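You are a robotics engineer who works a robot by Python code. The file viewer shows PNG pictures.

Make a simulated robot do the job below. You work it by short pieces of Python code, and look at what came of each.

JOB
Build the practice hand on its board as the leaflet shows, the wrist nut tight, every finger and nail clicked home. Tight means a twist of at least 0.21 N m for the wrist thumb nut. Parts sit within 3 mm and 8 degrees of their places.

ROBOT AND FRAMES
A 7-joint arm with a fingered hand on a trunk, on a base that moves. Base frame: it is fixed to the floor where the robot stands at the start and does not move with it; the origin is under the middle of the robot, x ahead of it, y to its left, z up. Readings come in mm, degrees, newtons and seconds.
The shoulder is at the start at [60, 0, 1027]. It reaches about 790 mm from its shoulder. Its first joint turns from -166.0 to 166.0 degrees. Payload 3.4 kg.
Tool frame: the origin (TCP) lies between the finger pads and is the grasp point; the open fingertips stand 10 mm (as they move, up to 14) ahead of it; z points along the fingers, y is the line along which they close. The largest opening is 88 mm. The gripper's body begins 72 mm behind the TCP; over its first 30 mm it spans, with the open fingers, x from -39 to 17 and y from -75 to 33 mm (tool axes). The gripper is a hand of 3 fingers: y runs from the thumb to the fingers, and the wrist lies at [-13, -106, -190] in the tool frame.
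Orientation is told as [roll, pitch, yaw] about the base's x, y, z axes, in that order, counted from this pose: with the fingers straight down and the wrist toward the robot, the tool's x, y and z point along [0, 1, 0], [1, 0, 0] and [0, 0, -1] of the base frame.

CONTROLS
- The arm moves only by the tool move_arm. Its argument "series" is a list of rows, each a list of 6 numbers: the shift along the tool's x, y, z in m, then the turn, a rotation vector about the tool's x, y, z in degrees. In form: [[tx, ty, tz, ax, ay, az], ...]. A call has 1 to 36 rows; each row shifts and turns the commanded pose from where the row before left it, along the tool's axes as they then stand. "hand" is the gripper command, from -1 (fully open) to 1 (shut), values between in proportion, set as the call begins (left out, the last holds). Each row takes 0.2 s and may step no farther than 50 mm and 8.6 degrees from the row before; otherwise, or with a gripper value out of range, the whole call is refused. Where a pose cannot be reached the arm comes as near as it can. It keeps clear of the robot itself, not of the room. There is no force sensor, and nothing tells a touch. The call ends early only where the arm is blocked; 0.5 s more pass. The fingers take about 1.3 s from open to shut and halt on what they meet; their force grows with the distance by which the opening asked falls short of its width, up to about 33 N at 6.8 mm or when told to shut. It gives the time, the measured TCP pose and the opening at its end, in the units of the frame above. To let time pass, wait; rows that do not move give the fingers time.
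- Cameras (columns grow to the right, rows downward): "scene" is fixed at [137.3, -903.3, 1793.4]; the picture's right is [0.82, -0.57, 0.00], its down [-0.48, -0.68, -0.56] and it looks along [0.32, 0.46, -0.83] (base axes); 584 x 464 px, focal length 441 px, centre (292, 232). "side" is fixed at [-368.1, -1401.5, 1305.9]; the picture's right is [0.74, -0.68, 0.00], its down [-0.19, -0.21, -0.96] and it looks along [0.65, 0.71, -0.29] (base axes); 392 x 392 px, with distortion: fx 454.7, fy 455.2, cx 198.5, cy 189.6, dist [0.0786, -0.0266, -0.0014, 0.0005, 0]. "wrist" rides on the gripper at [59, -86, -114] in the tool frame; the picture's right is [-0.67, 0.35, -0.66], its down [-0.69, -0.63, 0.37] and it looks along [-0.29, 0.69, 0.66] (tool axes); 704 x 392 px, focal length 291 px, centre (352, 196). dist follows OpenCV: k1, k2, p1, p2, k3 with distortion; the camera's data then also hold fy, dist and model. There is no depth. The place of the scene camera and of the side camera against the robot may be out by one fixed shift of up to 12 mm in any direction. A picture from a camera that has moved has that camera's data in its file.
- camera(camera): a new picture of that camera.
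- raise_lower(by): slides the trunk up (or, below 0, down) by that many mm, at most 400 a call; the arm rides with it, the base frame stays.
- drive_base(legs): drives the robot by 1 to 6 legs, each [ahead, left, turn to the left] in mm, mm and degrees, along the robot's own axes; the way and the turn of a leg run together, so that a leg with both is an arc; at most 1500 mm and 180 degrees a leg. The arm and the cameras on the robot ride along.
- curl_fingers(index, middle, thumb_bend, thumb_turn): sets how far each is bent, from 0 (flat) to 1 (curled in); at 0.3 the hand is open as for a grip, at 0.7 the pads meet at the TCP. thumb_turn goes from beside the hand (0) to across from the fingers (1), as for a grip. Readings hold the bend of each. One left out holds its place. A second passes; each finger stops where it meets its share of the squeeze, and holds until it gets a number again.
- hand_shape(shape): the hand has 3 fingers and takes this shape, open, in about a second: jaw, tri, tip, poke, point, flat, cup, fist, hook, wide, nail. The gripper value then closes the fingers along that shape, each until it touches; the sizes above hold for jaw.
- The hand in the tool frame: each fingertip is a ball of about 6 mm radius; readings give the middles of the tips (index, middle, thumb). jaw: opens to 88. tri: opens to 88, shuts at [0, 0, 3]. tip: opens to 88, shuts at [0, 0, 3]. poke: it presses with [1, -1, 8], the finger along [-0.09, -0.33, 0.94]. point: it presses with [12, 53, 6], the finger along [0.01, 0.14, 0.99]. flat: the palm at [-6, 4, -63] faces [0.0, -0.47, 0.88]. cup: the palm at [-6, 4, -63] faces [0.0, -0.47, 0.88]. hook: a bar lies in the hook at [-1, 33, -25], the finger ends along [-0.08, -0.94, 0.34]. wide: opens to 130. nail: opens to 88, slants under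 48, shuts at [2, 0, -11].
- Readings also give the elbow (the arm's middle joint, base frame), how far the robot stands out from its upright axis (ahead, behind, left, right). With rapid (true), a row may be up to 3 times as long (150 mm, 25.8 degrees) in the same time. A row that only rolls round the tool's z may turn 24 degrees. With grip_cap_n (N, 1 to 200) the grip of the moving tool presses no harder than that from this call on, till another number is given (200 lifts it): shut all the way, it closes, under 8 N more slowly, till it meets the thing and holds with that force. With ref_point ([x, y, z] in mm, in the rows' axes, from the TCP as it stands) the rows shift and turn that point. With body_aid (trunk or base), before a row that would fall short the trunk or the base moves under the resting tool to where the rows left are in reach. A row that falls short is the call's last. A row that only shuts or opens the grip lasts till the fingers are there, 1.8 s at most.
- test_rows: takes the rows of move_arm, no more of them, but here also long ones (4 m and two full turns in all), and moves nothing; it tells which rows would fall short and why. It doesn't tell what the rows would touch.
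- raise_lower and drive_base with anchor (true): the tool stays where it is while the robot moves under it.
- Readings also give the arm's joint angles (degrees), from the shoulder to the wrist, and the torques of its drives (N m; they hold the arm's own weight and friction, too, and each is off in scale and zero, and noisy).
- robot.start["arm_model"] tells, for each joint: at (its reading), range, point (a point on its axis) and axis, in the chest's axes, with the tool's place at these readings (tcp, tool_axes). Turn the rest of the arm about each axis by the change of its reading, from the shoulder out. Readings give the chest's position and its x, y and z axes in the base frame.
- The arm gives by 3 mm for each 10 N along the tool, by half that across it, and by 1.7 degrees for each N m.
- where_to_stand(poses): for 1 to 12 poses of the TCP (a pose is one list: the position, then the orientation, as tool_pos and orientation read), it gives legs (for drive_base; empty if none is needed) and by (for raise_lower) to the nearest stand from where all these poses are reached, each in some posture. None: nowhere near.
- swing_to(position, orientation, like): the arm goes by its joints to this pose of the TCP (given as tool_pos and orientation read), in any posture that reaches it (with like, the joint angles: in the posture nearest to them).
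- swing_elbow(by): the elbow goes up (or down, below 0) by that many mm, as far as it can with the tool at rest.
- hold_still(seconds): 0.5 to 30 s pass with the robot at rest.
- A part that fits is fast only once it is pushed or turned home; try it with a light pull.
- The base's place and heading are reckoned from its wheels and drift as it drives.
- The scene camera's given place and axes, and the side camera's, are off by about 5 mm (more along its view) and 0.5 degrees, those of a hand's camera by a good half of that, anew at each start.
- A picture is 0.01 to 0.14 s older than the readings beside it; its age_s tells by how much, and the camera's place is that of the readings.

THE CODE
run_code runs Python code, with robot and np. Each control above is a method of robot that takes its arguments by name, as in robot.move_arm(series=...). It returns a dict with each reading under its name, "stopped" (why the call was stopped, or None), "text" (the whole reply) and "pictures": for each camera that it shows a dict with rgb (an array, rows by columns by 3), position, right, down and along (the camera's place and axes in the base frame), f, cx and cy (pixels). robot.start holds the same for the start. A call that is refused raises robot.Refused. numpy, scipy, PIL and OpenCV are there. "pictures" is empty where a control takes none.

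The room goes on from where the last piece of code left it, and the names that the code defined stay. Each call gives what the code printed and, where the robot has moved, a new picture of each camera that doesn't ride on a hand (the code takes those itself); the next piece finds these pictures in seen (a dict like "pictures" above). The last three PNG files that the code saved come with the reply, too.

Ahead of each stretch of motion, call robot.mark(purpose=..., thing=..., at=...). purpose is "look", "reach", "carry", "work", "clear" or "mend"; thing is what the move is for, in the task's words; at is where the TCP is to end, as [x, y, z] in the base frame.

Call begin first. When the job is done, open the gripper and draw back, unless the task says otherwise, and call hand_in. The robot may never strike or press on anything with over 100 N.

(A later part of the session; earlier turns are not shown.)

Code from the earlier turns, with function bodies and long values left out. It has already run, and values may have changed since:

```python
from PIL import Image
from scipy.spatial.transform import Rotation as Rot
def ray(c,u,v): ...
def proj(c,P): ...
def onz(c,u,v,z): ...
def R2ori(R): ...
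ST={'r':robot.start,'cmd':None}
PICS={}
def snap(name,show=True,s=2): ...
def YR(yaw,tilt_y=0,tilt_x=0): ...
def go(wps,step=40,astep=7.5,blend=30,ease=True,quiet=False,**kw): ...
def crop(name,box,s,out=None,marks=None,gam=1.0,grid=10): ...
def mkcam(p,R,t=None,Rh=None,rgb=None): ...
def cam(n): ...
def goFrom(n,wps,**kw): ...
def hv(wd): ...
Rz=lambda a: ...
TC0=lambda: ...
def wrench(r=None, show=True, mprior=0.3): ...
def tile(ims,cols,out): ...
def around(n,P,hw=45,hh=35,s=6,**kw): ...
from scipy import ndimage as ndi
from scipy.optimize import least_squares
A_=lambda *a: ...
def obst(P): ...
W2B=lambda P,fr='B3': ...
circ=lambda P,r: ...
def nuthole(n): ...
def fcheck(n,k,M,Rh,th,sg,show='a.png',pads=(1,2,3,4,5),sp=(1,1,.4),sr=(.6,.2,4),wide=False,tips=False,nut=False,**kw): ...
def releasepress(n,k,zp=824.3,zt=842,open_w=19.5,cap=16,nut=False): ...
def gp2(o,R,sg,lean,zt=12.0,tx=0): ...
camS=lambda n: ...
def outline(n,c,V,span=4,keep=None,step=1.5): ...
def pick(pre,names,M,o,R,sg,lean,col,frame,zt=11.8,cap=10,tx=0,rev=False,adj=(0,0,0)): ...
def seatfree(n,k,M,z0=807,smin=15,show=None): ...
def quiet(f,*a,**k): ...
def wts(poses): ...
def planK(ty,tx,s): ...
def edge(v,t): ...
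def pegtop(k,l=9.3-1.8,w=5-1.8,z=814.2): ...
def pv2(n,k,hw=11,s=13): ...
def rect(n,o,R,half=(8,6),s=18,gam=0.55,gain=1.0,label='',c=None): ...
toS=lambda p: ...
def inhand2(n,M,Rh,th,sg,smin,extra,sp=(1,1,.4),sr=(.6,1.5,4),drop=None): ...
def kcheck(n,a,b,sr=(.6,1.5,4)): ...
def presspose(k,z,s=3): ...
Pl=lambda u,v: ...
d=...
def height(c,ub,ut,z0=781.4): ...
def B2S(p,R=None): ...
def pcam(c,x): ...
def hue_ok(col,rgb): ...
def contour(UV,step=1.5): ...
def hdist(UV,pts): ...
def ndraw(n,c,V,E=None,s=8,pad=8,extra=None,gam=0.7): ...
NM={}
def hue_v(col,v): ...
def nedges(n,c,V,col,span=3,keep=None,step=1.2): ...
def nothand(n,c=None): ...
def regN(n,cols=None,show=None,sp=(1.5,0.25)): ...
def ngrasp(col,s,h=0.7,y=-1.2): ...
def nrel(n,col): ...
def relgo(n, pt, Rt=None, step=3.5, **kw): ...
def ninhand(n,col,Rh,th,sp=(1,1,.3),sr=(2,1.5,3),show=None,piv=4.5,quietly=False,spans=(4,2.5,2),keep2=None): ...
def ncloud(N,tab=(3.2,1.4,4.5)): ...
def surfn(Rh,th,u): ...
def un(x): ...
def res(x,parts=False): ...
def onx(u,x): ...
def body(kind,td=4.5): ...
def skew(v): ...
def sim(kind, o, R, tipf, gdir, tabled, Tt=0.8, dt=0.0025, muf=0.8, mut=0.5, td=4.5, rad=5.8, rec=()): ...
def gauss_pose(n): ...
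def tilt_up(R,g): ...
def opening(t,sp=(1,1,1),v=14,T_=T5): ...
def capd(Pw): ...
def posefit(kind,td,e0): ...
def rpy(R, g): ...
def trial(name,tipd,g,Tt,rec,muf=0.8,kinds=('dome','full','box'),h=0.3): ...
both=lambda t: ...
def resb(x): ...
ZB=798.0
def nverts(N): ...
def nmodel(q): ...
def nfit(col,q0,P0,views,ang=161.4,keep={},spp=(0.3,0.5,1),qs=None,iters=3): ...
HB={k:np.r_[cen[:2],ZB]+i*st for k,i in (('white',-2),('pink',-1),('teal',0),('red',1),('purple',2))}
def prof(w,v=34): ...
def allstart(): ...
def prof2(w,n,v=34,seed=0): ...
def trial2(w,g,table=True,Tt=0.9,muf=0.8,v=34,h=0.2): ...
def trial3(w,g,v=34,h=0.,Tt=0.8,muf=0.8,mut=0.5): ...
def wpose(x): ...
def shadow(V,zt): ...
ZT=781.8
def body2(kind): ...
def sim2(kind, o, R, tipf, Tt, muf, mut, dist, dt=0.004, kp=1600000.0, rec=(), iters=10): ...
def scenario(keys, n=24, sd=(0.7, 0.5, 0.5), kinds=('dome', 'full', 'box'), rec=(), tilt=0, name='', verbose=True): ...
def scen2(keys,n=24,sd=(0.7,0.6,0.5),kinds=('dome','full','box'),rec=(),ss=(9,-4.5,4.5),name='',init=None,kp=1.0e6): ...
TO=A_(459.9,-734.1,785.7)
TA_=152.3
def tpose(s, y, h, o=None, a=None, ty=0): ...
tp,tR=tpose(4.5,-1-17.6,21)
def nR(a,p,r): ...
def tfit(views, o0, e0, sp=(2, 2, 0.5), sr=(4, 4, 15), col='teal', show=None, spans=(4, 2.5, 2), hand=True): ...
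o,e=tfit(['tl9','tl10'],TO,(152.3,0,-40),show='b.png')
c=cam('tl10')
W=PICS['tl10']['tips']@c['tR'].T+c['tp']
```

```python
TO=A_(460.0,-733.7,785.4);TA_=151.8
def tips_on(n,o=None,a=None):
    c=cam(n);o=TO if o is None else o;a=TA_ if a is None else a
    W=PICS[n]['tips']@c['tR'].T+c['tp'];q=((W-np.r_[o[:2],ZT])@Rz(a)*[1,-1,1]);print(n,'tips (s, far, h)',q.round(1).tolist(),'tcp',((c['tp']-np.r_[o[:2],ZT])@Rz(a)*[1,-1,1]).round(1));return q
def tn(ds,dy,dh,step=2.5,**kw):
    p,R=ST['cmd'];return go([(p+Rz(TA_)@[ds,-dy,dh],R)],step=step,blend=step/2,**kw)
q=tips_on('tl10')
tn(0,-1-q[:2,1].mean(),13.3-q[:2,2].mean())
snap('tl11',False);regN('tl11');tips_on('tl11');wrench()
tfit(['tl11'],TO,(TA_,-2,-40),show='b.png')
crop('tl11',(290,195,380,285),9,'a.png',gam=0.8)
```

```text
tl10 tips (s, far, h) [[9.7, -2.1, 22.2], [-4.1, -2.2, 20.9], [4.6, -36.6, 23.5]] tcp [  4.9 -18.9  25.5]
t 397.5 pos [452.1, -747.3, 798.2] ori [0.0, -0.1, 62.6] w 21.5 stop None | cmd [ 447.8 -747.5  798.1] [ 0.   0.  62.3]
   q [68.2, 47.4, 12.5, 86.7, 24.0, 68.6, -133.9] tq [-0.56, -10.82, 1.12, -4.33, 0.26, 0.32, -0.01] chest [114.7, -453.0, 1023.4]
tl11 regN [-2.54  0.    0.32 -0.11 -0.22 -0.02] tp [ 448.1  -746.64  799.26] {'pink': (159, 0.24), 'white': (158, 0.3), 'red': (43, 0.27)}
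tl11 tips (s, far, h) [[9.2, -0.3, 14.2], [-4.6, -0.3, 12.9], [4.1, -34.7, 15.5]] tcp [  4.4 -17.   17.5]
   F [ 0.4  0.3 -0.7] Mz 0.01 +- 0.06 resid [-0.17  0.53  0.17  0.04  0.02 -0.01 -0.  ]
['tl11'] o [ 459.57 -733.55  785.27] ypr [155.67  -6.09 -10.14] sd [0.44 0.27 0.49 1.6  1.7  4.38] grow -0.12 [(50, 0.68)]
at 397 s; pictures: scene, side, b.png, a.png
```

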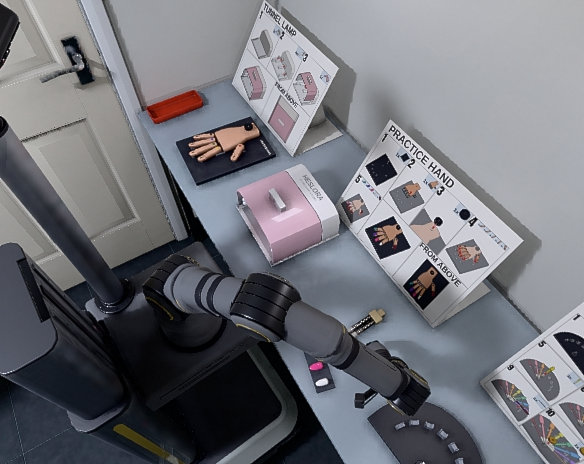

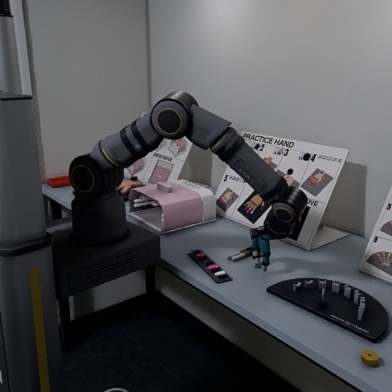

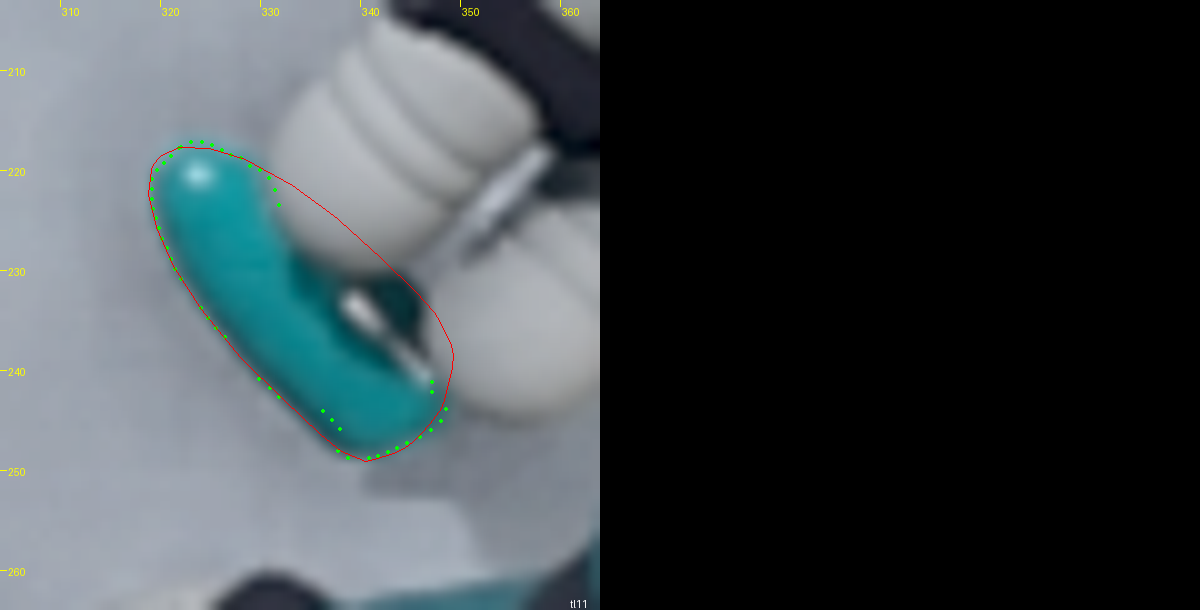

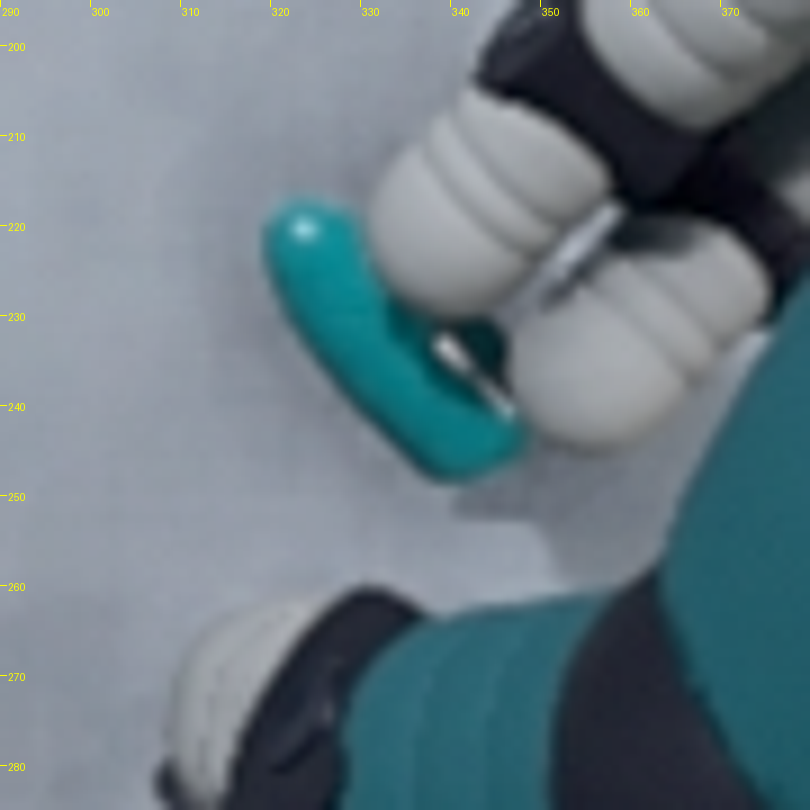

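```python
def tealmask(n):
    A=np.asarray(PICS[n]['rgb']).astype(float);return A
def edges2(n,c,V,span=3,keep=None,step=1.0,ch=0):
    # outline of a saturated nail on the pale table, from the red channel
    A=np.asarray(PICS[n]['rgb']).astype(float)[...,ch];ct,nr=contour(proj(c,V),step);ts=np.arange(-span-2,span+2.51,0.25);out=[]
    for p,d in zip(ct,nr):
        if keep is not None and not keep(p): continue
        q=p+ts[:,None]*d;v=ndi.map_coordinates(A,[q[:,1]-.5,q[:,0]-.5],order=1);g=v[6:]-v[:-6];i=int(np.argmax(g))+3
        if i<7 or i>len(ts)-9: continue
        I,O=v[i-7:i-4].mean(),v[i+5:i+9].mean()
        if O-I<45 or I>70: continue
        u=(v-I)/(O-I);j=i-4+np.argmax(u[i-4:i+5]>0.5)
        if u[j-1]>0.5 or u[j]<=0.5: continue
        out.append(p+(ts[j-1]+0.25*(.5-u[j-1])/(u[j]-u[j-1]))*d)
    return np.array(out).reshape(-1,2)
def noballs(n,m=2.0):
    T=PICS[n]['tips'];c0=TC0();U=proj(c0,T);rad=6.3*290.7/np.linalg.norm(T-c0['position'],axis=1);k=nothand(n)
    return lambda p:k(p) and (np.linalg.norm(U-p,axis=1)>rad+m).all()
def tfit(views,o0,e0,sp=(2,2,0.5),sr=(4,4,15),col='teal',show=None,spans=(4,2.5,2),grow=(0,0.15)):
    V0=nverts(NM[col][0]);x=np.zeros(7);kp={n:noballs(n) for n in views};o0=np.array(o0,float);e0=np.array(e0,float)
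    def un(x): return o0+x[:3],nR(*(e0+x[3:6]))
    for span in spans:
        o,R=un(x);E={n:edges2(n,cam(n),V0@R.T+o,span,keep=kp[n]) for n in views}
        def res(x):
            o,R=un(x);return np.concatenate([(hdist(proj(cam(n),V0@R.T+o),E[n])-x[6])/0.5 for n in views]+[x[:3]/np.array(sp),x[3:6]/np.array(sr),[(x[6]-grow[0])/grow[1]]])
        s=least_squares(res,x,loss='soft_l1',f_scale=1.5);x=s.x
    o,R=un(x);sd=np.sqrt(np.diag(np.linalg.inv(s.jac.T@s.jac)))
    with np.printoptions(precision=2): print(views,'o',o,'rel',((o-TO)@Rz(TA_)*[1,-1,1]),'ypr',e0+x[3:6],'sd',sd[3:6],'grow %.2f'%x[6],[(len(E[n]),round(float(np.sqrt(np.mean((hdist(proj(cam(n),V0@R.T+o),E[n])-x[6])**2))),2)) for n in views])
    if show: tile([ndraw(n,cam(n),V0@R.T+o,E[n],10,pad=12) for n in views],3,show)
    return o,e0+x[3:6]
for n in ['tl9','tl10','tl11']: tfit([n],TO,(TA_,-2,-40),sp=(2,2,0.1),sr=(3,1,1))
for n in ['tl9','tl10','tl11']: tfit([n],TO,(TA_,-2,-40),sp=(2,2,0.1),sr=(3,3,30))
o,e=tfit(['tl9','tl10','tl11'],TO,(TA_,-2,-40),show='b.png')
```

```text
['tl9'] o [ 460.1  -733.99  785.39] rel [-0.23 -0.21 -0.01] ypr [150.17  -2.31 -39.99] sd [0.48 0.97 0.99] grow -0.45 [(85, 0.17)]
['tl10'] o [ 459.75 -733.89  785.39] rel [ 0.14 -0.28 -0.01] ypr [150.29  -2.37 -40.  ] sd [0.75 0.98 1.  ] grow -0.44 [(49, 0.18)]
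['tl11'] o [ 460.1  -733.61  785.39] rel [-0.04  0.13 -0.01] ypr [150.4   -2.81 -39.94] sd [0.81 1.11 1.  ] grow -0.18 [(44, 0.2)]
['tl9'] o [ 460.04 -734.04  785.39] rel [-0.19 -0.28 -0.01] ypr [149.19  -4.39 -46.31] sd [1.23 2.8  5.61] grow -0.37 [(85, 0.15)]
['tl10'] o [ 459.68 -733.69  785.39] rel [ 0.28 -0.14 -0.01] ypr [153.32  -5.24 -21.06] sd [1.42 1.75 5.78] grow -0.16 [(50, 0.21)]
['tl11'] o [ 459.09 -734.45  785.38] rel [ 0.44 -1.09 -0.02] ypr [ 154.37    3.46 -122.89] sd [3.01 2.47 7.12] grow -0.21 [(46, 0.38)]
['tl9', 'tl10', 'tl11'] o [ 460.62 -733.42  784.31] rel [-0.41  0.54 -1.09] ypr [148.71  -4.55 -49.42] sd [1.   2.02 3.99] grow -0.26 [(84, 0.18), (47, 0.22), (42, 0.21)]
at 397 s; pictures: b.png
```

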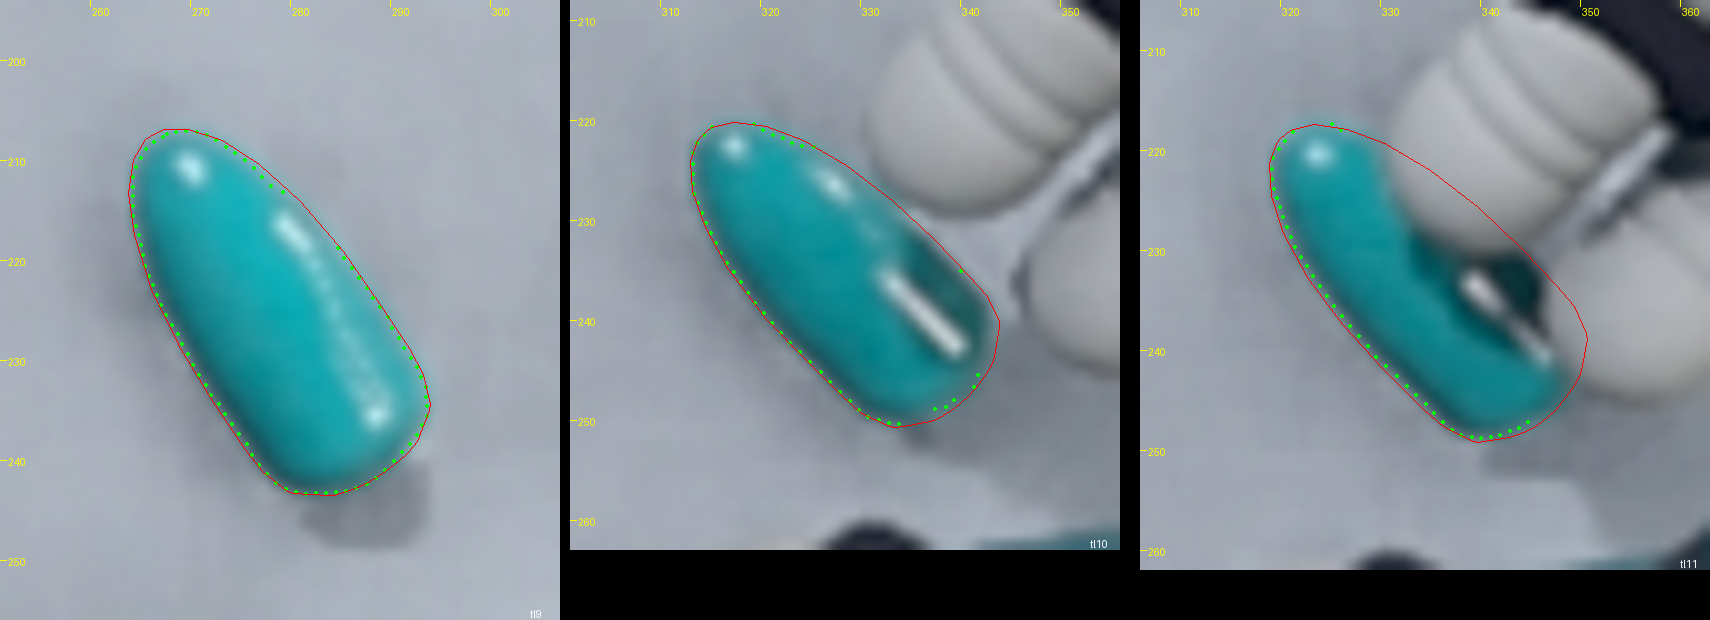

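```python
TO=A_(460.3,-733.6,785.0);TA_=150.3
tn(0,-0.3,-1.3)
snap('tl12',False);regN('tl12');tips_on('tl12');wrench();print(PICS['tl12']['tips'].tolist(),PICS['tl11']['tips'].tolist())
for n in ['tl11','tl12']: tfit([n],TO,(TA_,-2,-43),sp=(2,2,0.1),sr=(3,1,1))
tile([crop(n,(300,200,380,270),9,gam=0.8) for n in ['tl11','tl12']],2,'a.png')
```

```text
t 398.3 pos [451.5, -748.0, 797.4] ori [0.0, -0.2, 62.6] w 22.2 stop None | cmd [ 447.7 -747.7  796.8] [ 0.   0.  62.3]
   q [68.3, 47.8, 12.4, 86.4, 24.0, 68.8, -134.0] tq [0.39, -10.46, 0.55, -3.45, -0.08, -0.04, -0.08] chest [114.5, -452.7, 1023.4]
tl12 regN [-1.98 -0.57  0.57 -0.15 -0.24 -0.02] tp [ 448.14 -747.75  798.19] {'pink': (159, 0.27), 'white': (163, 0.26), 'red': (39, 0.47)}
tl12 tips (s, far, h) [[9.8, -0.3, 12.0], [-4.9, -1.6, 14.3], [2.8, -36.0, 14.4]] tcp [  3.6 -18.3  16.4]
   F [-0.6 -0.5 -3.5] Mz -0.00 +- 0.06 resid [ 0.78  0.93 -0.39  0.9  -0.32 -0.38 -0.07]
[[5.6, 18.2, 4.4], [-9.0, 16.4, 2.2], [-0.1, -17.7, 1.9]] [[4.7, 16.8, 3.3], [-9.1, 16.6, 4.7], [-0.1, -17.7, 1.9]]
['tl11'] o [ 460.31 -733.46  784.99] rel [ 0.07  0.13 -0.01] ypr [149.78  -2.81 -42.98] sd [0.82 1.12 1.  ] grow -0.21 [(45, 0.2)]
['tl12'] o [ 460.4  -733.6   784.99] rel [-0.09  0.05 -0.01] ypr [150.69  -2.68 -43.  ] sd [0.93 1.06 1.  ] grow -0.15 [(40, 0.17)]
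at 398 s; pictures: scene, side, a.png
```

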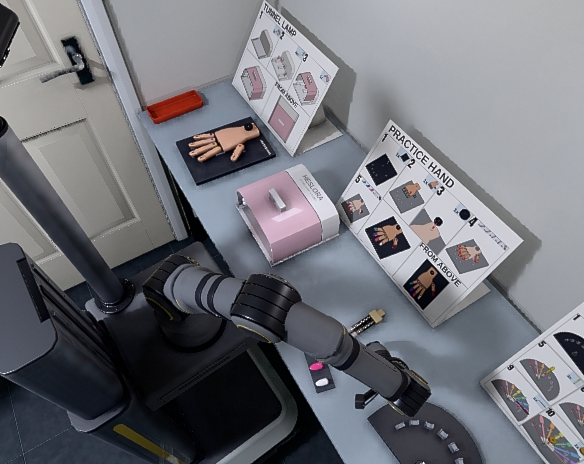

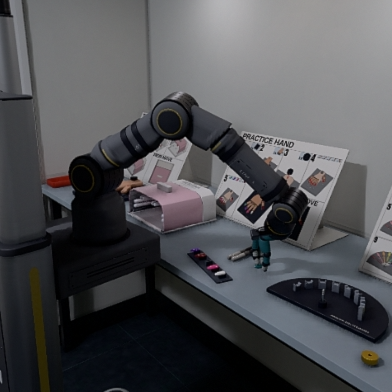

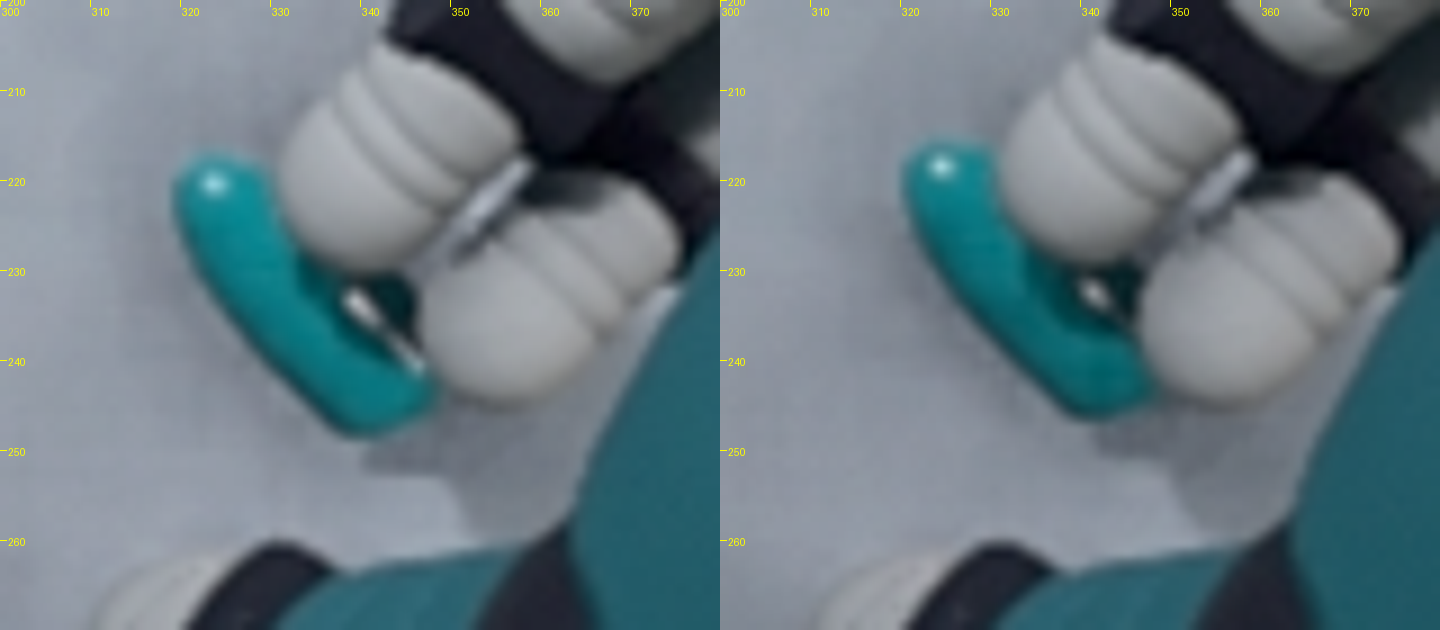

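```python
tn(0,4.5,-0.1,step=1.6)
snap('tl13',False);regN('tl13');tips_on('tl13');wrench();print(PICS['tl13']['tips'].tolist())
def rollfit(n,r0=-20,piv=None,show=None):
    # one-parameter family: the nail rolls on the near corner of its tab
    return None
for r in (-43,-30,-15,0): tfit(['tl13'],TO+Rz(TA_)@[0,-(r+43)/43*2.7,(r+43)/43*0.7],(TA_,-2,r),sp=(2,2,0.1),sr=(3,1,1),grow=(-0.2,0.1))
tile([crop(n,(290,200,380,280),8,gam=0.8) for n in ['tl12','tl13']],2,'a.png')
```

```text
t 399.8 pos [453.7, -745.6, 798.5] ori [-0.1, -0.1, 62.6] w 22.1 stop None | cmd [ 449.9 -743.8  796.7] [ 0.   0.  62.3]
   q [68.0, 47.5, 12.6, 86.9, 24.2, 68.2, -133.7] tq [-0.26, -10.24, 0.92, -3.11, 0.06, 0.09, -0.07] chest [114.4, -452.8, 1023.4]
tl13 regN [-1.78 -0.03  0.23 -0.17 -0.24 -0.05] tp [ 450.86 -744.83  798.13] {'pink': (164, 0.27), 'white': (179, 0.28), 'red': (38, 0.29)}
tl13 tips (s, far, h) [[6.5, 2.3, 12.5], [-5.8, 2.3, 14.2], [1.9, -32.1, 14.4]] tcp [  2.6 -14.4  16.3]
   F [ 0.   0.6 -3.8] Mz 0.01 +- 0.06 resid [ 0.13  1.12 -0.04  1.23 -0.18 -0.25 -0.06]
[[3.3, 16.8, 3.9], [-9.0, 16.4, 2.2], [-0.1, -17.7, 1.9]]
['tl13'] o [ 461.71 -732.86  784.99] rel [-0.85  1.34 -0.01] ypr [150.8   -2.46 -43.  ] sd [0.81 1.03 1.  ] grow -0.36 [(43, 0.29)]
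['tl13'] o [ 461.5  -732.85  785.2 ] rel [-0.68  1.25  0.2 ] ypr [152.22  -2.69 -29.87] sd [0.82 1.05 1.  ] grow -0.39 [(44, 0.29)]
['tl13'] o [ 460.9  -733.05  785.44] rel [-0.25  0.77  0.44] ypr [152.55  -3.21 -15.08] sd [1.04 1.2  0.99] grow -0.34 [(42, 0.26)]
['tl13'] o [ 460.35 -733.6   785.69] rel [-0.05  0.03  0.69] ypr [151.74  -3.03  -0.82] sd [1.21 1.12 1.17] grow -0.19 [(44, 0.55)]
at 400 s; pictures: scene, side, a.png
```

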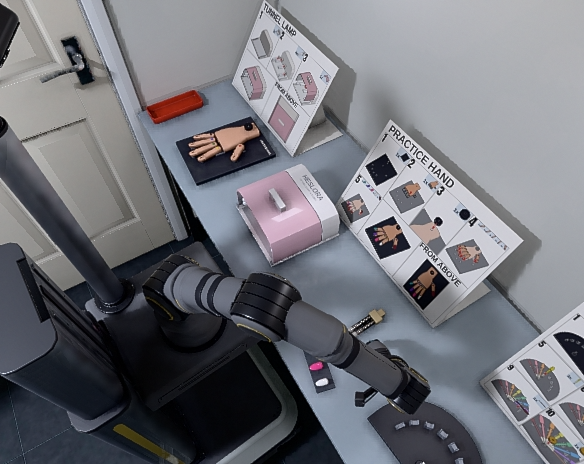

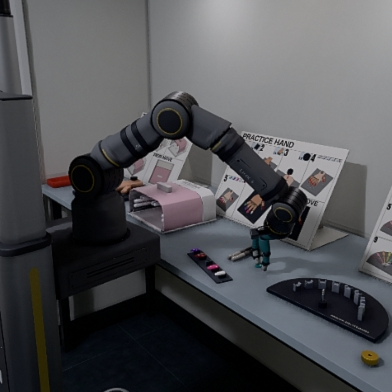

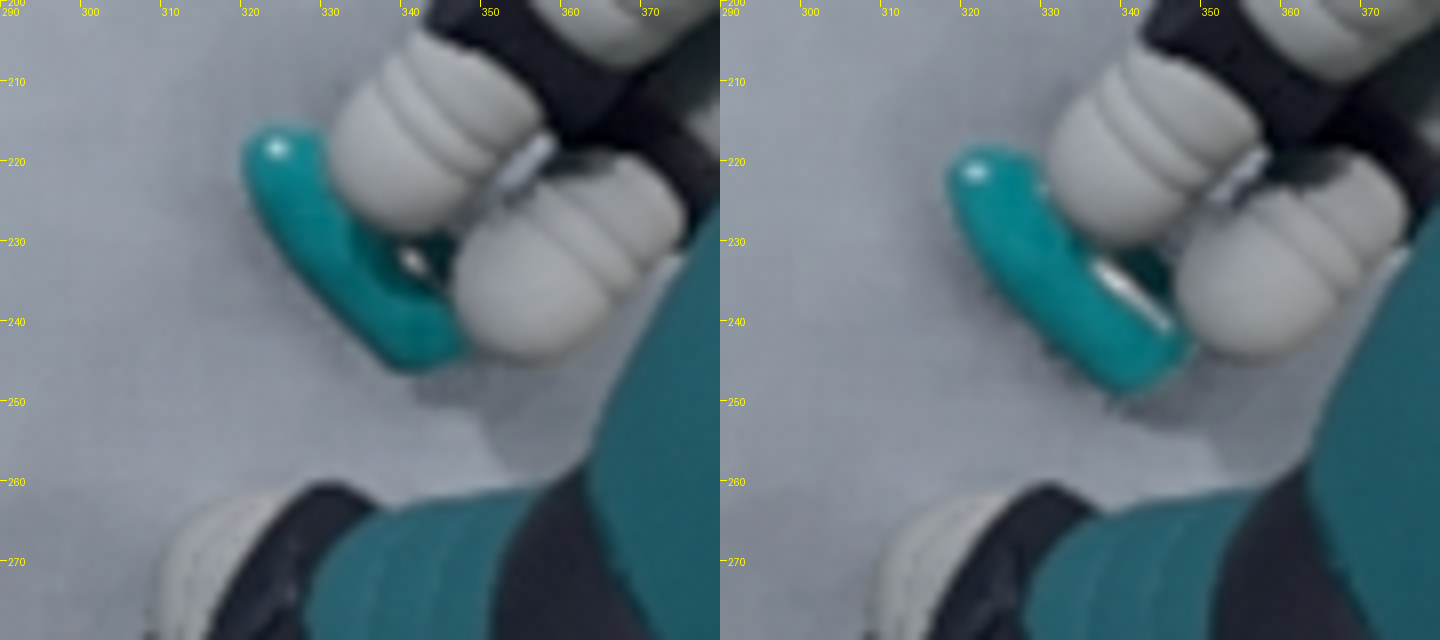

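```python
def rollfit(n,rs=(-40,-30,-20,-10,0,10,20),r0=-43,show=None):
    pv=lambda r:A_(1.3*np.cos(np.radians(r))+4.1*np.sin(np.radians(r)),-1.3*np.sin(np.radians(r))+4.1*np.cos(np.radians(r)))
    for r in rs:
        d=pv(min(r,0))-pv(r0)
        if r>0: d=d+(A_(-1,1)*pv(-r)-A_(-1.3,4.1))
        print(r,'expected far %.2f'%d[0],end=' ')
        tfit([n],TO+Rz(TA_)@[0,-d[0],d[1]],(TA_,-2,r),sp=(2,2,0.05),sr=(3,1.5,0.5),grow=(-0.25,0.1))
tn(0.6,3.5,0,step=1.6)
snap('tl14',False);regN('tl14');tips_on('tl14');wrench();print(PICS['tl14']['tips'].tolist())
rollfit('tl14',(-30,-20,-10,0))
tile([crop(n,(290,200,380,280),8,gam=0.8) for n in ['tl13','tl14']],2,'a.png')
```

```text
t 401.2 pos [454.5, -741.6, 797.2] ori [0.0, -0.1, 62.6] w 22.2 stop None | cmd [ 451.1 -740.5  796.7] [ 0.   0.  62.3]
   q [67.9, 47.0, 12.8, 88.1, 24.3, 67.5, -133.8] tq [-0.51, -11.09, 1.04, -4.13, 0.22, 0.35, 0.02] chest [114.6, -452.9, 1023.3]
tl14 regN [-2.09  0.16  0.32 -0.16 -0.28 -0.13] tp [ 450.7  -740.58  797.34] {'pink': (168, 0.26), 'white': (181, 0.25), 'red': (43, 0.31)}
tl14 tips (s, far, h) [[10.5, 6.4, 11.2], [-3.8, 9.1, 11.8], [4.2, -28.5, 13.6]] tcp [  4.9 -10.8  15.5]
   F [ 0.   0.3 -0.4] Mz -0.02 +- 0.06 resid [-0.12  0.16  0.07  0.19 -0.02  0.02  0.03]
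[[5.1, 17.4, 4.4], [-9.3, 19.6, 3.9], [-0.1, -17.7, 1.9]]
-30 expected far 0.92 ['tl14'] o [ 464.02 -729.69  785.32] rel [-1.29  5.24  0.32] ypr [150.49  -0.74 -29.96] sd [1.06 1.74 0.5 ] grow -0.28 [(27, 0.83)]
-20 expected far 1.66 ['tl14'] o [ 463.75 -729.76  785.41] rel [-1.1   5.04  0.41] ypr [151.17  -1.35 -19.93] sd [1.14 1.55 0.5 ] grow -0.29 [(25, 0.79)]
-10 expected far 2.41 ['tl14'] o [ 463.73 -729.98  785.38] rel [-1.19  4.84  0.38] ypr [151.57  -1.17  -9.92] sd [1.24 1.57 0.5 ] grow -0.28 [(25, 0.69)]
0 expected far 3.15 ['tl14'] o [ 463.51 -730.21  785.22] rel [-1.11  4.53  0.22] ypr [151.29  -1.36   0.08] sd [1.45 1.46 0.5 ] grow -0.27 [(24, 0.61)]
at 401 s; pictures: scene, side, a.png
```

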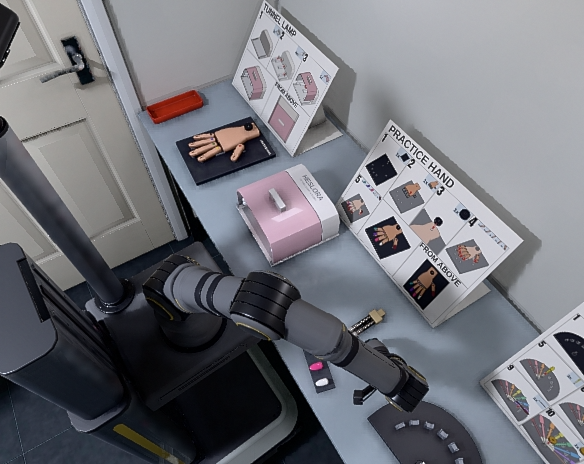

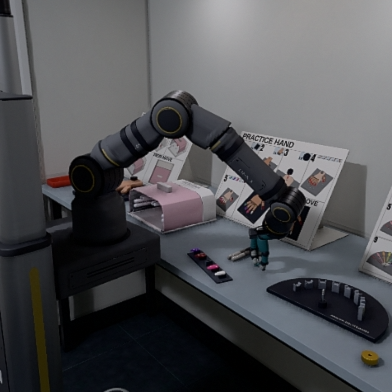

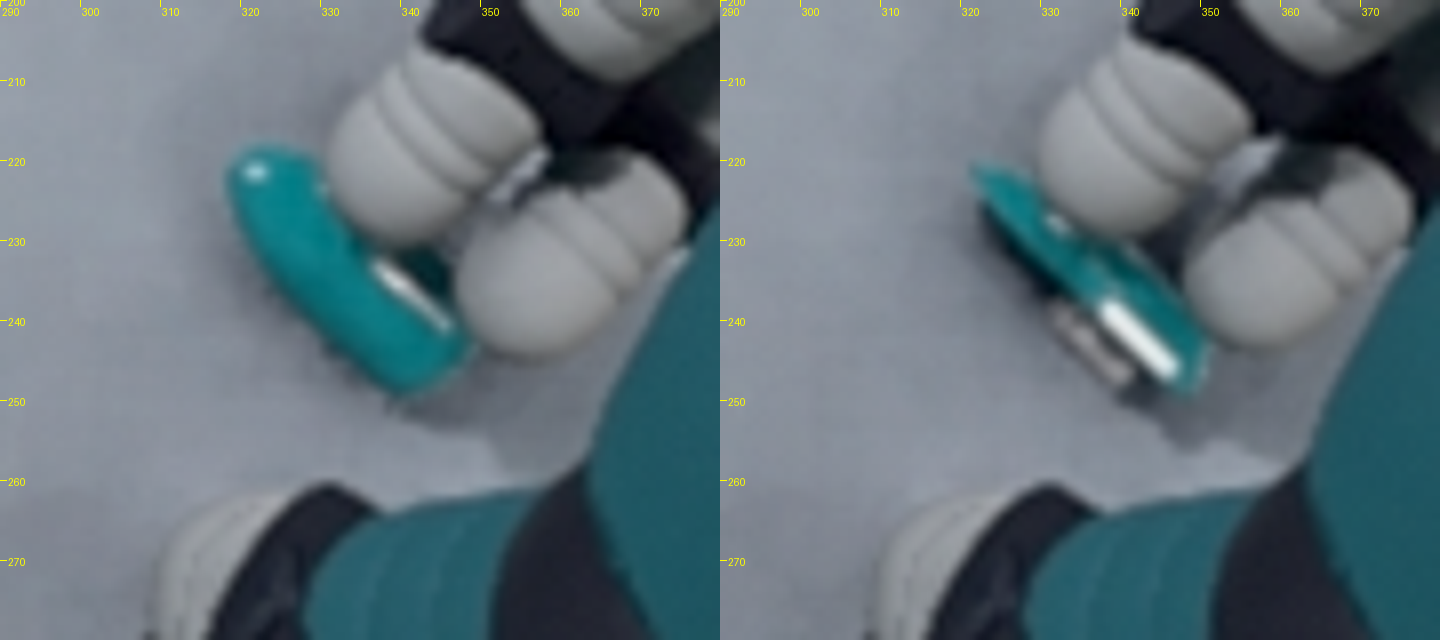

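```python
crop('tl14',(312,208,362,262),18,'a.png',gam=0.8,grid=5)
for r in (25,35,45,55):
    o,e=tfit(['tl14'],TO+Rz(TA_)@[0,-6,0],(TA_,0,r),sp=(2,2,0.05),sr=(3,1.5,0.5),grow=(-0.25,0.1))
c=cam('tl14');d=ray(c,336,238);print(d, np.degrees(np.arctan2(-d[2],-(d@Rz(TA_)[:,1]))))
```

```text
['tl14'] o [ 462.44 -726.63  785.  ] rel [1.59 7.12 0.  ] ypr [169.67   0.93  24.89] sd [1.92 1.67 0.51] grow -0.20 [(28, 1.22)]
['tl14'] o [ 460.86 -727.19  785.  ] rel [2.69 5.84 0.  ] ypr [167.4    1.63  34.9 ] sd [2.46 2.03 0.5 ] grow -0.19 [(27, 1.26)]
['tl14'] o [ 460.96 -727.54  785.  ] rel [2.43 5.59 0.  ] ypr [165.07   2.23  44.87] sd [3.02 2.46 0.51] grow -0.12 [(26, 1.16)]
['tl14'] o [ 463.63 -727.67  785.  ] rel [0.05 6.8  0.  ] ypr [155.19   1.46  54.94] sd [2.92 1.79 0.5 ] grow -0.25 [(12, 0.82)]
Traceback (most recent call last):
  File "code267", line 4, in <module>
    c=cam('tl14');d=ray(c,336,238);print(d, np.degrees(np.arctan2(-d[2],-(d@Rz(TA_)[:,1]))))
                                                                   ~^^^
IndexError: tuple index out of range
at 401 s; pictures: a.png
```

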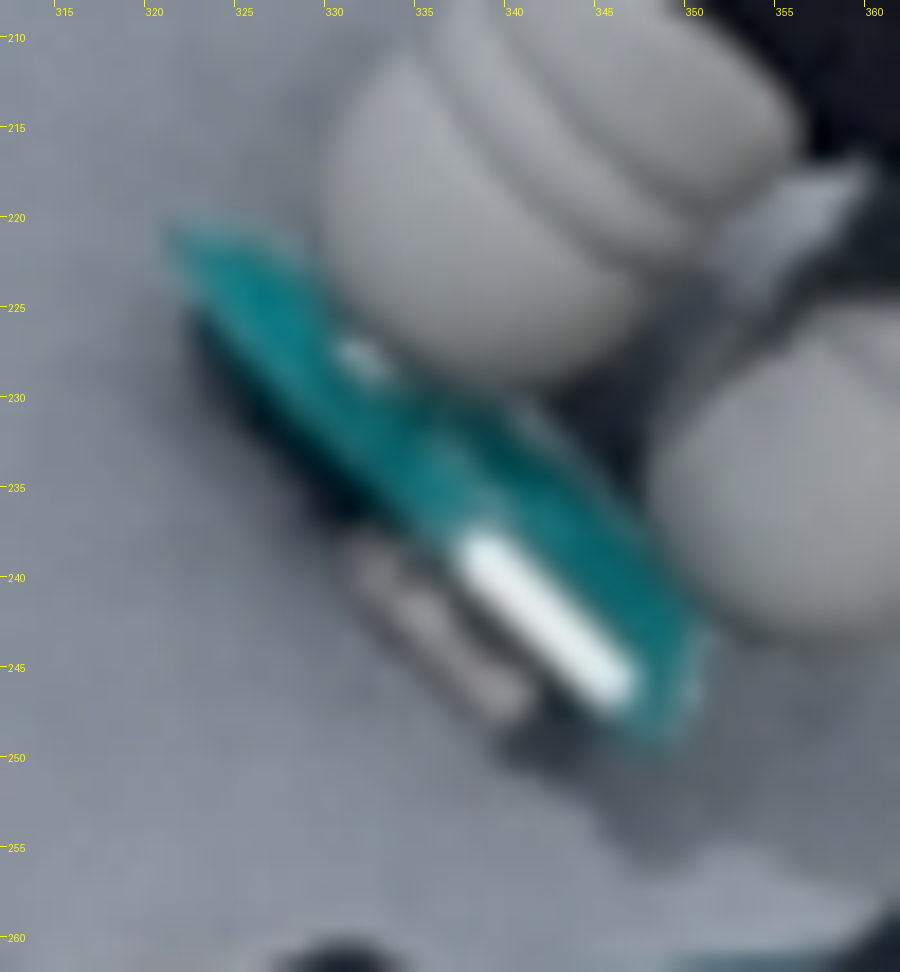

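```python
c=cam('tl14')
rel=lambda P:((np.array(P)-np.r_[TO[:2],ZT])@Rz(TA_)*[1,-1,1]).round(1)
print('cam',rel(c['position']))
for nm,(u,v),z in [('tab front foot',(330.3,240),0),('tab rear foot',(339.5,249.5),0),('tip',(321,221),3.5),('base near corner',(348.5,250),6.5),('near edge mid',(336,237.5),7.3),('crown',(342,231.5),6.5),('far edge',(326,232),0.8)]:
    print(nm,rel(onz(c,u,v,ZT+z)))
T=PICS['tl14']['tips'];print(proj(TC0(),T))
# ball outlines
def ballfit(n,k,r=6.0):
    c0=TC0();A=np.asarray(PICS[n]['rgb']).astype(float).mean(2);T=PICS[n]['tips'][k];return proj(c0,T)
im=Image.fromarray(np.asarray(PICS['tl14']['rgb'])[208:262,312:362]).resize((900,972),Image.LANCZOS)
A=np.array(im).astype(float);A=np.clip((A/160)**0.6,0,1)*255;Image.fromarray(A.astype(np.uint8)).save('a.png')
```

```text
cam [ 59.2 -99.7 131. ]
tab front foot [3.7 1.5 0. ]
tab rear foot [-4.6  1.3  0. ]
tip [16.3  3.8  3.5]
base near corner [-6.7  0.6  6.5]
near edge mid [ 4.5 -0.   7.3]
crown [2.8 7.  6.5]
far edge [9.  2.8 0.8]
[[337.8 220.7]
 [356.4 234. ]
 [320.9 275.6]]
at 401 s; pictures: a.png
```

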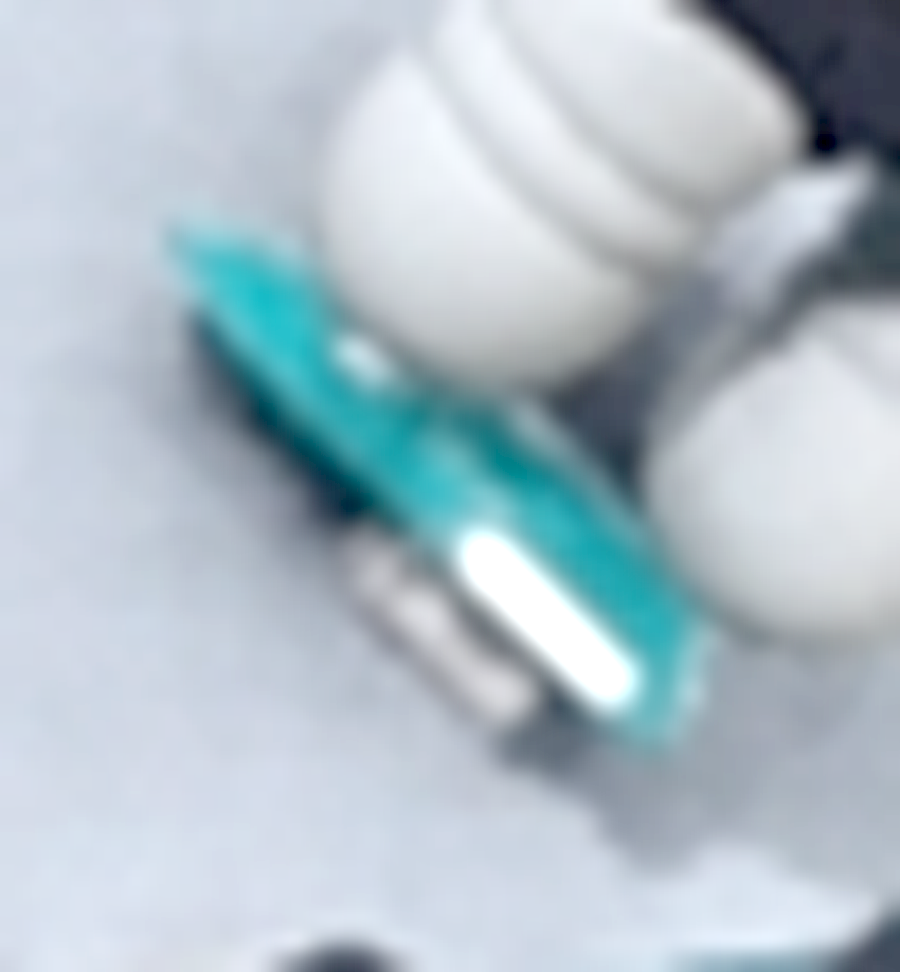

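```python
robot.mark(purpose='clear',thing='teal nail',at=[452.,-738.,822.])
p,R=ST['cmd']
go([(p+Rz(TA_)@[0,-1.5,5],R),(p+Rz(TA_)@[0,-2,24],R)],step=8,blend=4)
snap('tl15',False);regN('tl15');tips_on('tl15')
tile([around('tl15',TO+Rz(TA_)@[4,-3.5,0],28,26,16,gam=0.7,grid=5)],1,'a.png')
print(ngrasp('red',5.5,1.8))
```

```text
t 402.8 pos [454.9, -739.8, 821.5] ori [-0.1, -0.1, 62.6] w 22.2 stop None | cmd [ 452.1 -738.8  820.7] [ 0.   0.  62.3]
   q [67.9, 43.6, 13.2, 88.7, 24.5, 69.7, -132.2] tq [-0.28, -11.23, 1.06, -4.46, 0.26, 0.45, 0.03] chest [114.6, -452.9, 1023.4]
tl15 regN [-1.41  0.88 -1.25  0.23 -0.03  0.01] tp [ 452.64 -738.24  820.07] {'pink': (156, 0.29), 'white': (167, 0.31), 'red': (106, 0.93), 'purple': (56, 0.61)}
tl15 tips (s, far, h) [[10.1, 9.4, 34.0], [-5.2, 10.6, 35.7], [3.6, -25.5, 36.3]] tcp [ 4.4 -7.8 38.3]
(array([ 374. , -604.4,  802.8]), array([[-0.9,  0.3,  0. ],
       [ 0.3,  0.9,  0. ],
       [ 0. ,  0. , -1. ]]))
at 403 s; pictures: scene, side, a.png
```

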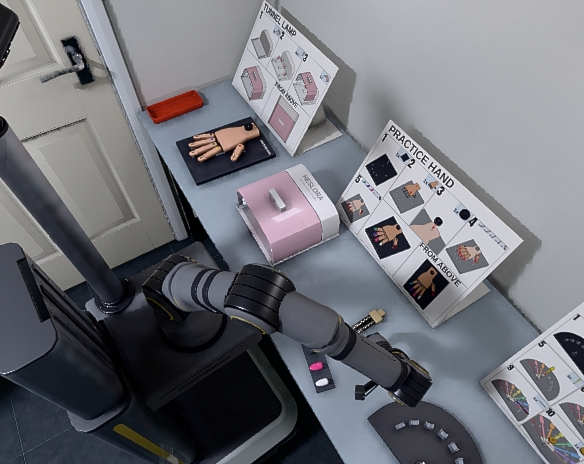

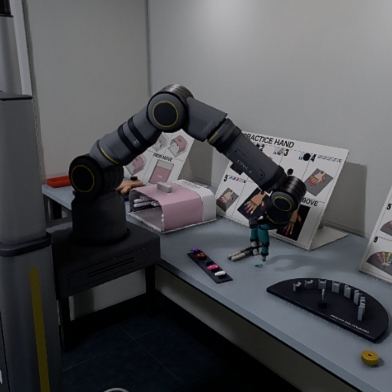

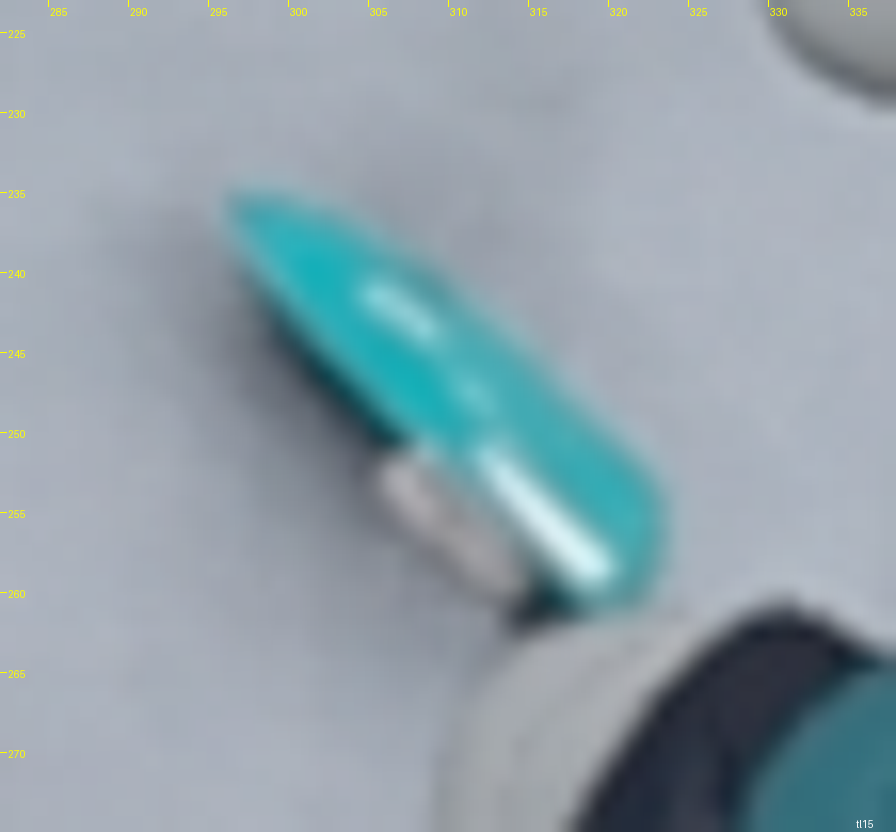

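```python
gp,gR=ngrasp('red',5.5,1.8)
robot.mark(purpose='reach',thing='dark red nail',at=[float(x) for x in gp])
p,R=ST['cmd']
go([(A_(440,-715,832),YR(64)),(gp+[6,-12,27],gR),(gp+[0,0,16],gR)],step=30,blend=14,hand=hv(26),grip_cap_n=3)
snap('rd0');regN('rd0',show='b.png');nrel('rd0','red')
```

```text
t 404.6 pos [376.7, -603.8, 819.3] ori [-0.2, 0.1, 71.4] w 24.0 stop None | cmd [ 374.  -604.4  818.8] [ 0.   0.  71.2]
   q [71.9, 20.9, 17.4, 128.3, 27.8, 57.9, -146.1] tq [-0.23, -6.47, 0.32, -3.17, 0.08, 0.44, 0.0] chest [114.5, -452.6, 1023.4]
rd0 regN [-1.58 -0.52  0.63  0.13 -0.09 -0.09] tp [ 374.6  -604.16  819.99] {'pink': (59, 0.13), 'red': (71, 0.62), 'purple': (51, 0.42)}
rd0 nail origin in tool [-4.94 -1.62 22.01] rpy [ 0.08 -0.23  0.72] tips in nail frame [[9.9, -20.6, 17.5], [-4.6, -20.7, 18.6], [5.0, 17.6, 19.0]]
at 405 s; pictures: scene, side, rd0.png, b.png
```

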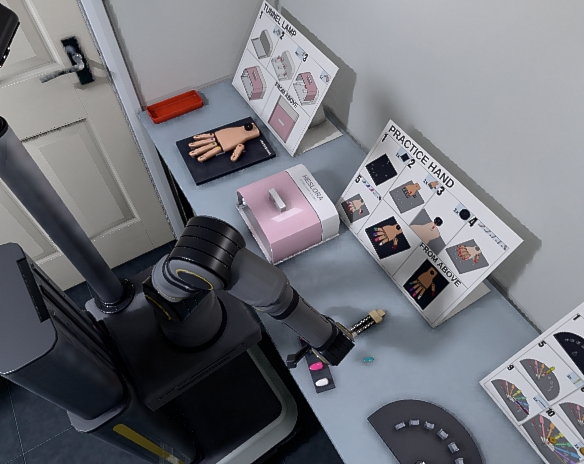

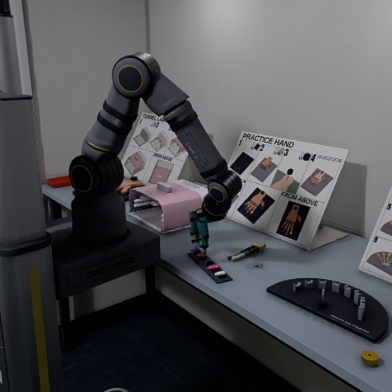

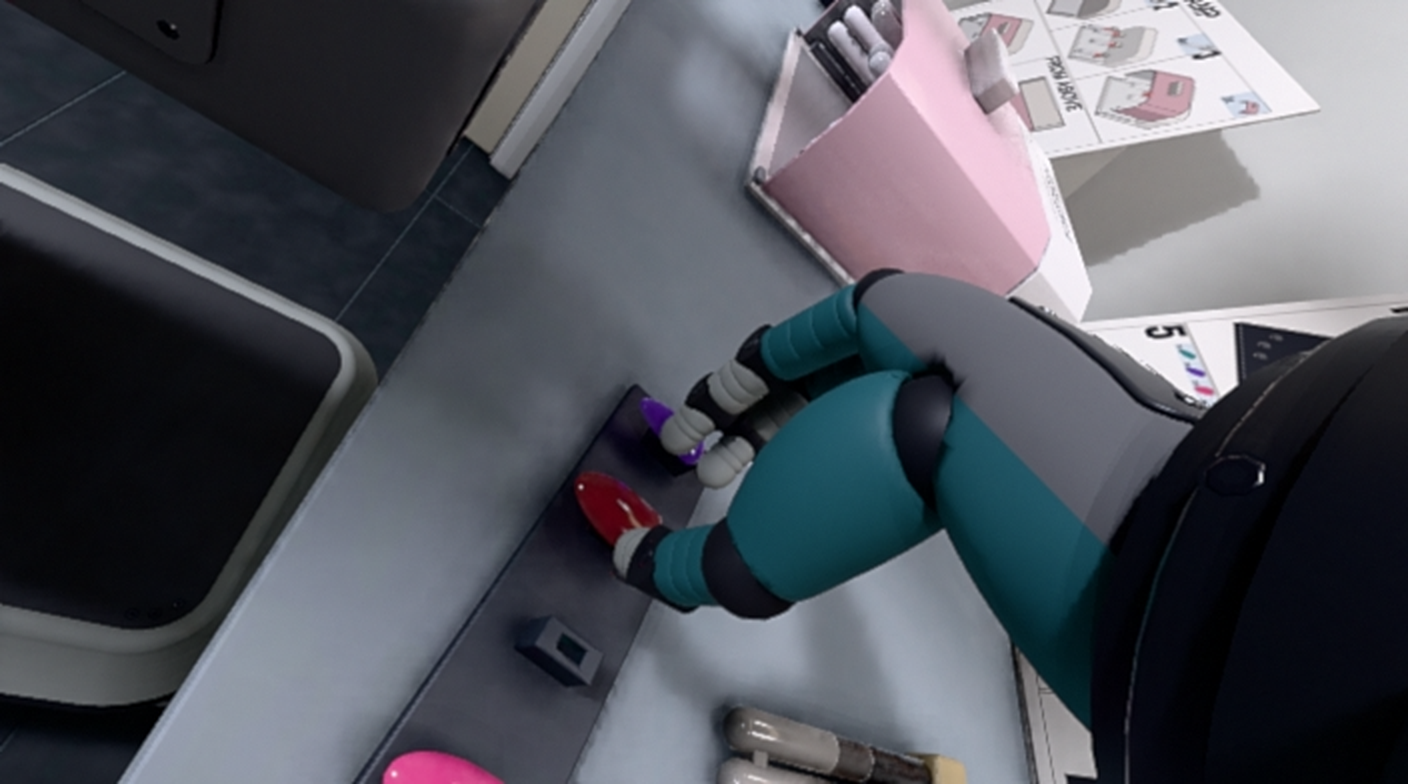

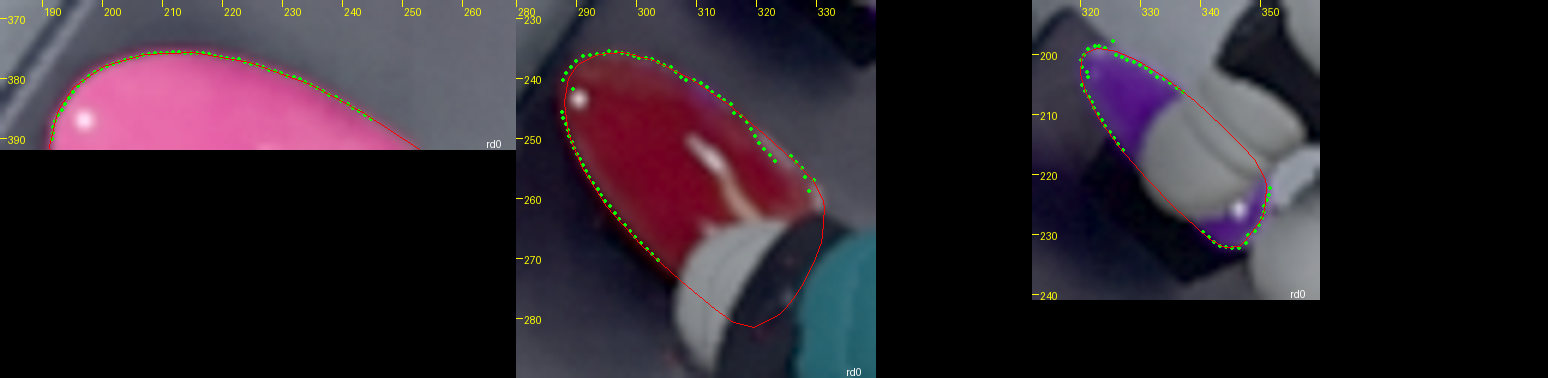

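```python
gp,gR=ngrasp('red',5.5,2.0,-0.7)
relgo('rd0',gp+[0,0,0.3],gR,step=5)
snap('rd1',False);regN('rd1',show='b.png');Rh,th=nrel('rd1','red')
tile([around('rd0',np.r_[HB['teal'][:2],ZB],30,24,12,gam=0.6),around('rd1',np.r_[HB['teal'][:2],ZB],30,24,12,gam=0.6)],2,'c.png')
crop('rd1',(270,190,390,300),7,'a.png',gam=0.75)
```

```text
t 405.9 pos [375.2, -605.7, 801.0] ori [-0.1, 0.0, 71.4] w 24.1 stop None | cmd [ 373.3 -605.1  802.1] [ 0.2  0.1 71.4]
   q [71.6, 24.7, 16.9, 127.8, 27.4, 55.1, -147.2] tq [-0.19, -6.95, 0.59, -3.31, 0.11, 0.34, -0.07] chest [114.4, -452.7, 1023.4]
rd1 regN [-0.59 -0.32 -0.25  0.19 -0.09 -0.34] tp [ 373.89 -604.72  801.56] {'pink': (57, 0.16), 'red': (72, 0.28)}
rd1 nail origin in tool [-5.52 -0.83  3.57] rpy [ 0.27 -0.1   0.92] tips in nail frame [[10.3, -19.9, -0.9], [-4.7, -19.6, 0.5], [5.6, 18.4, 0.5]]
at 406 s; pictures: scene, side, b.png, c.png, a.png
```

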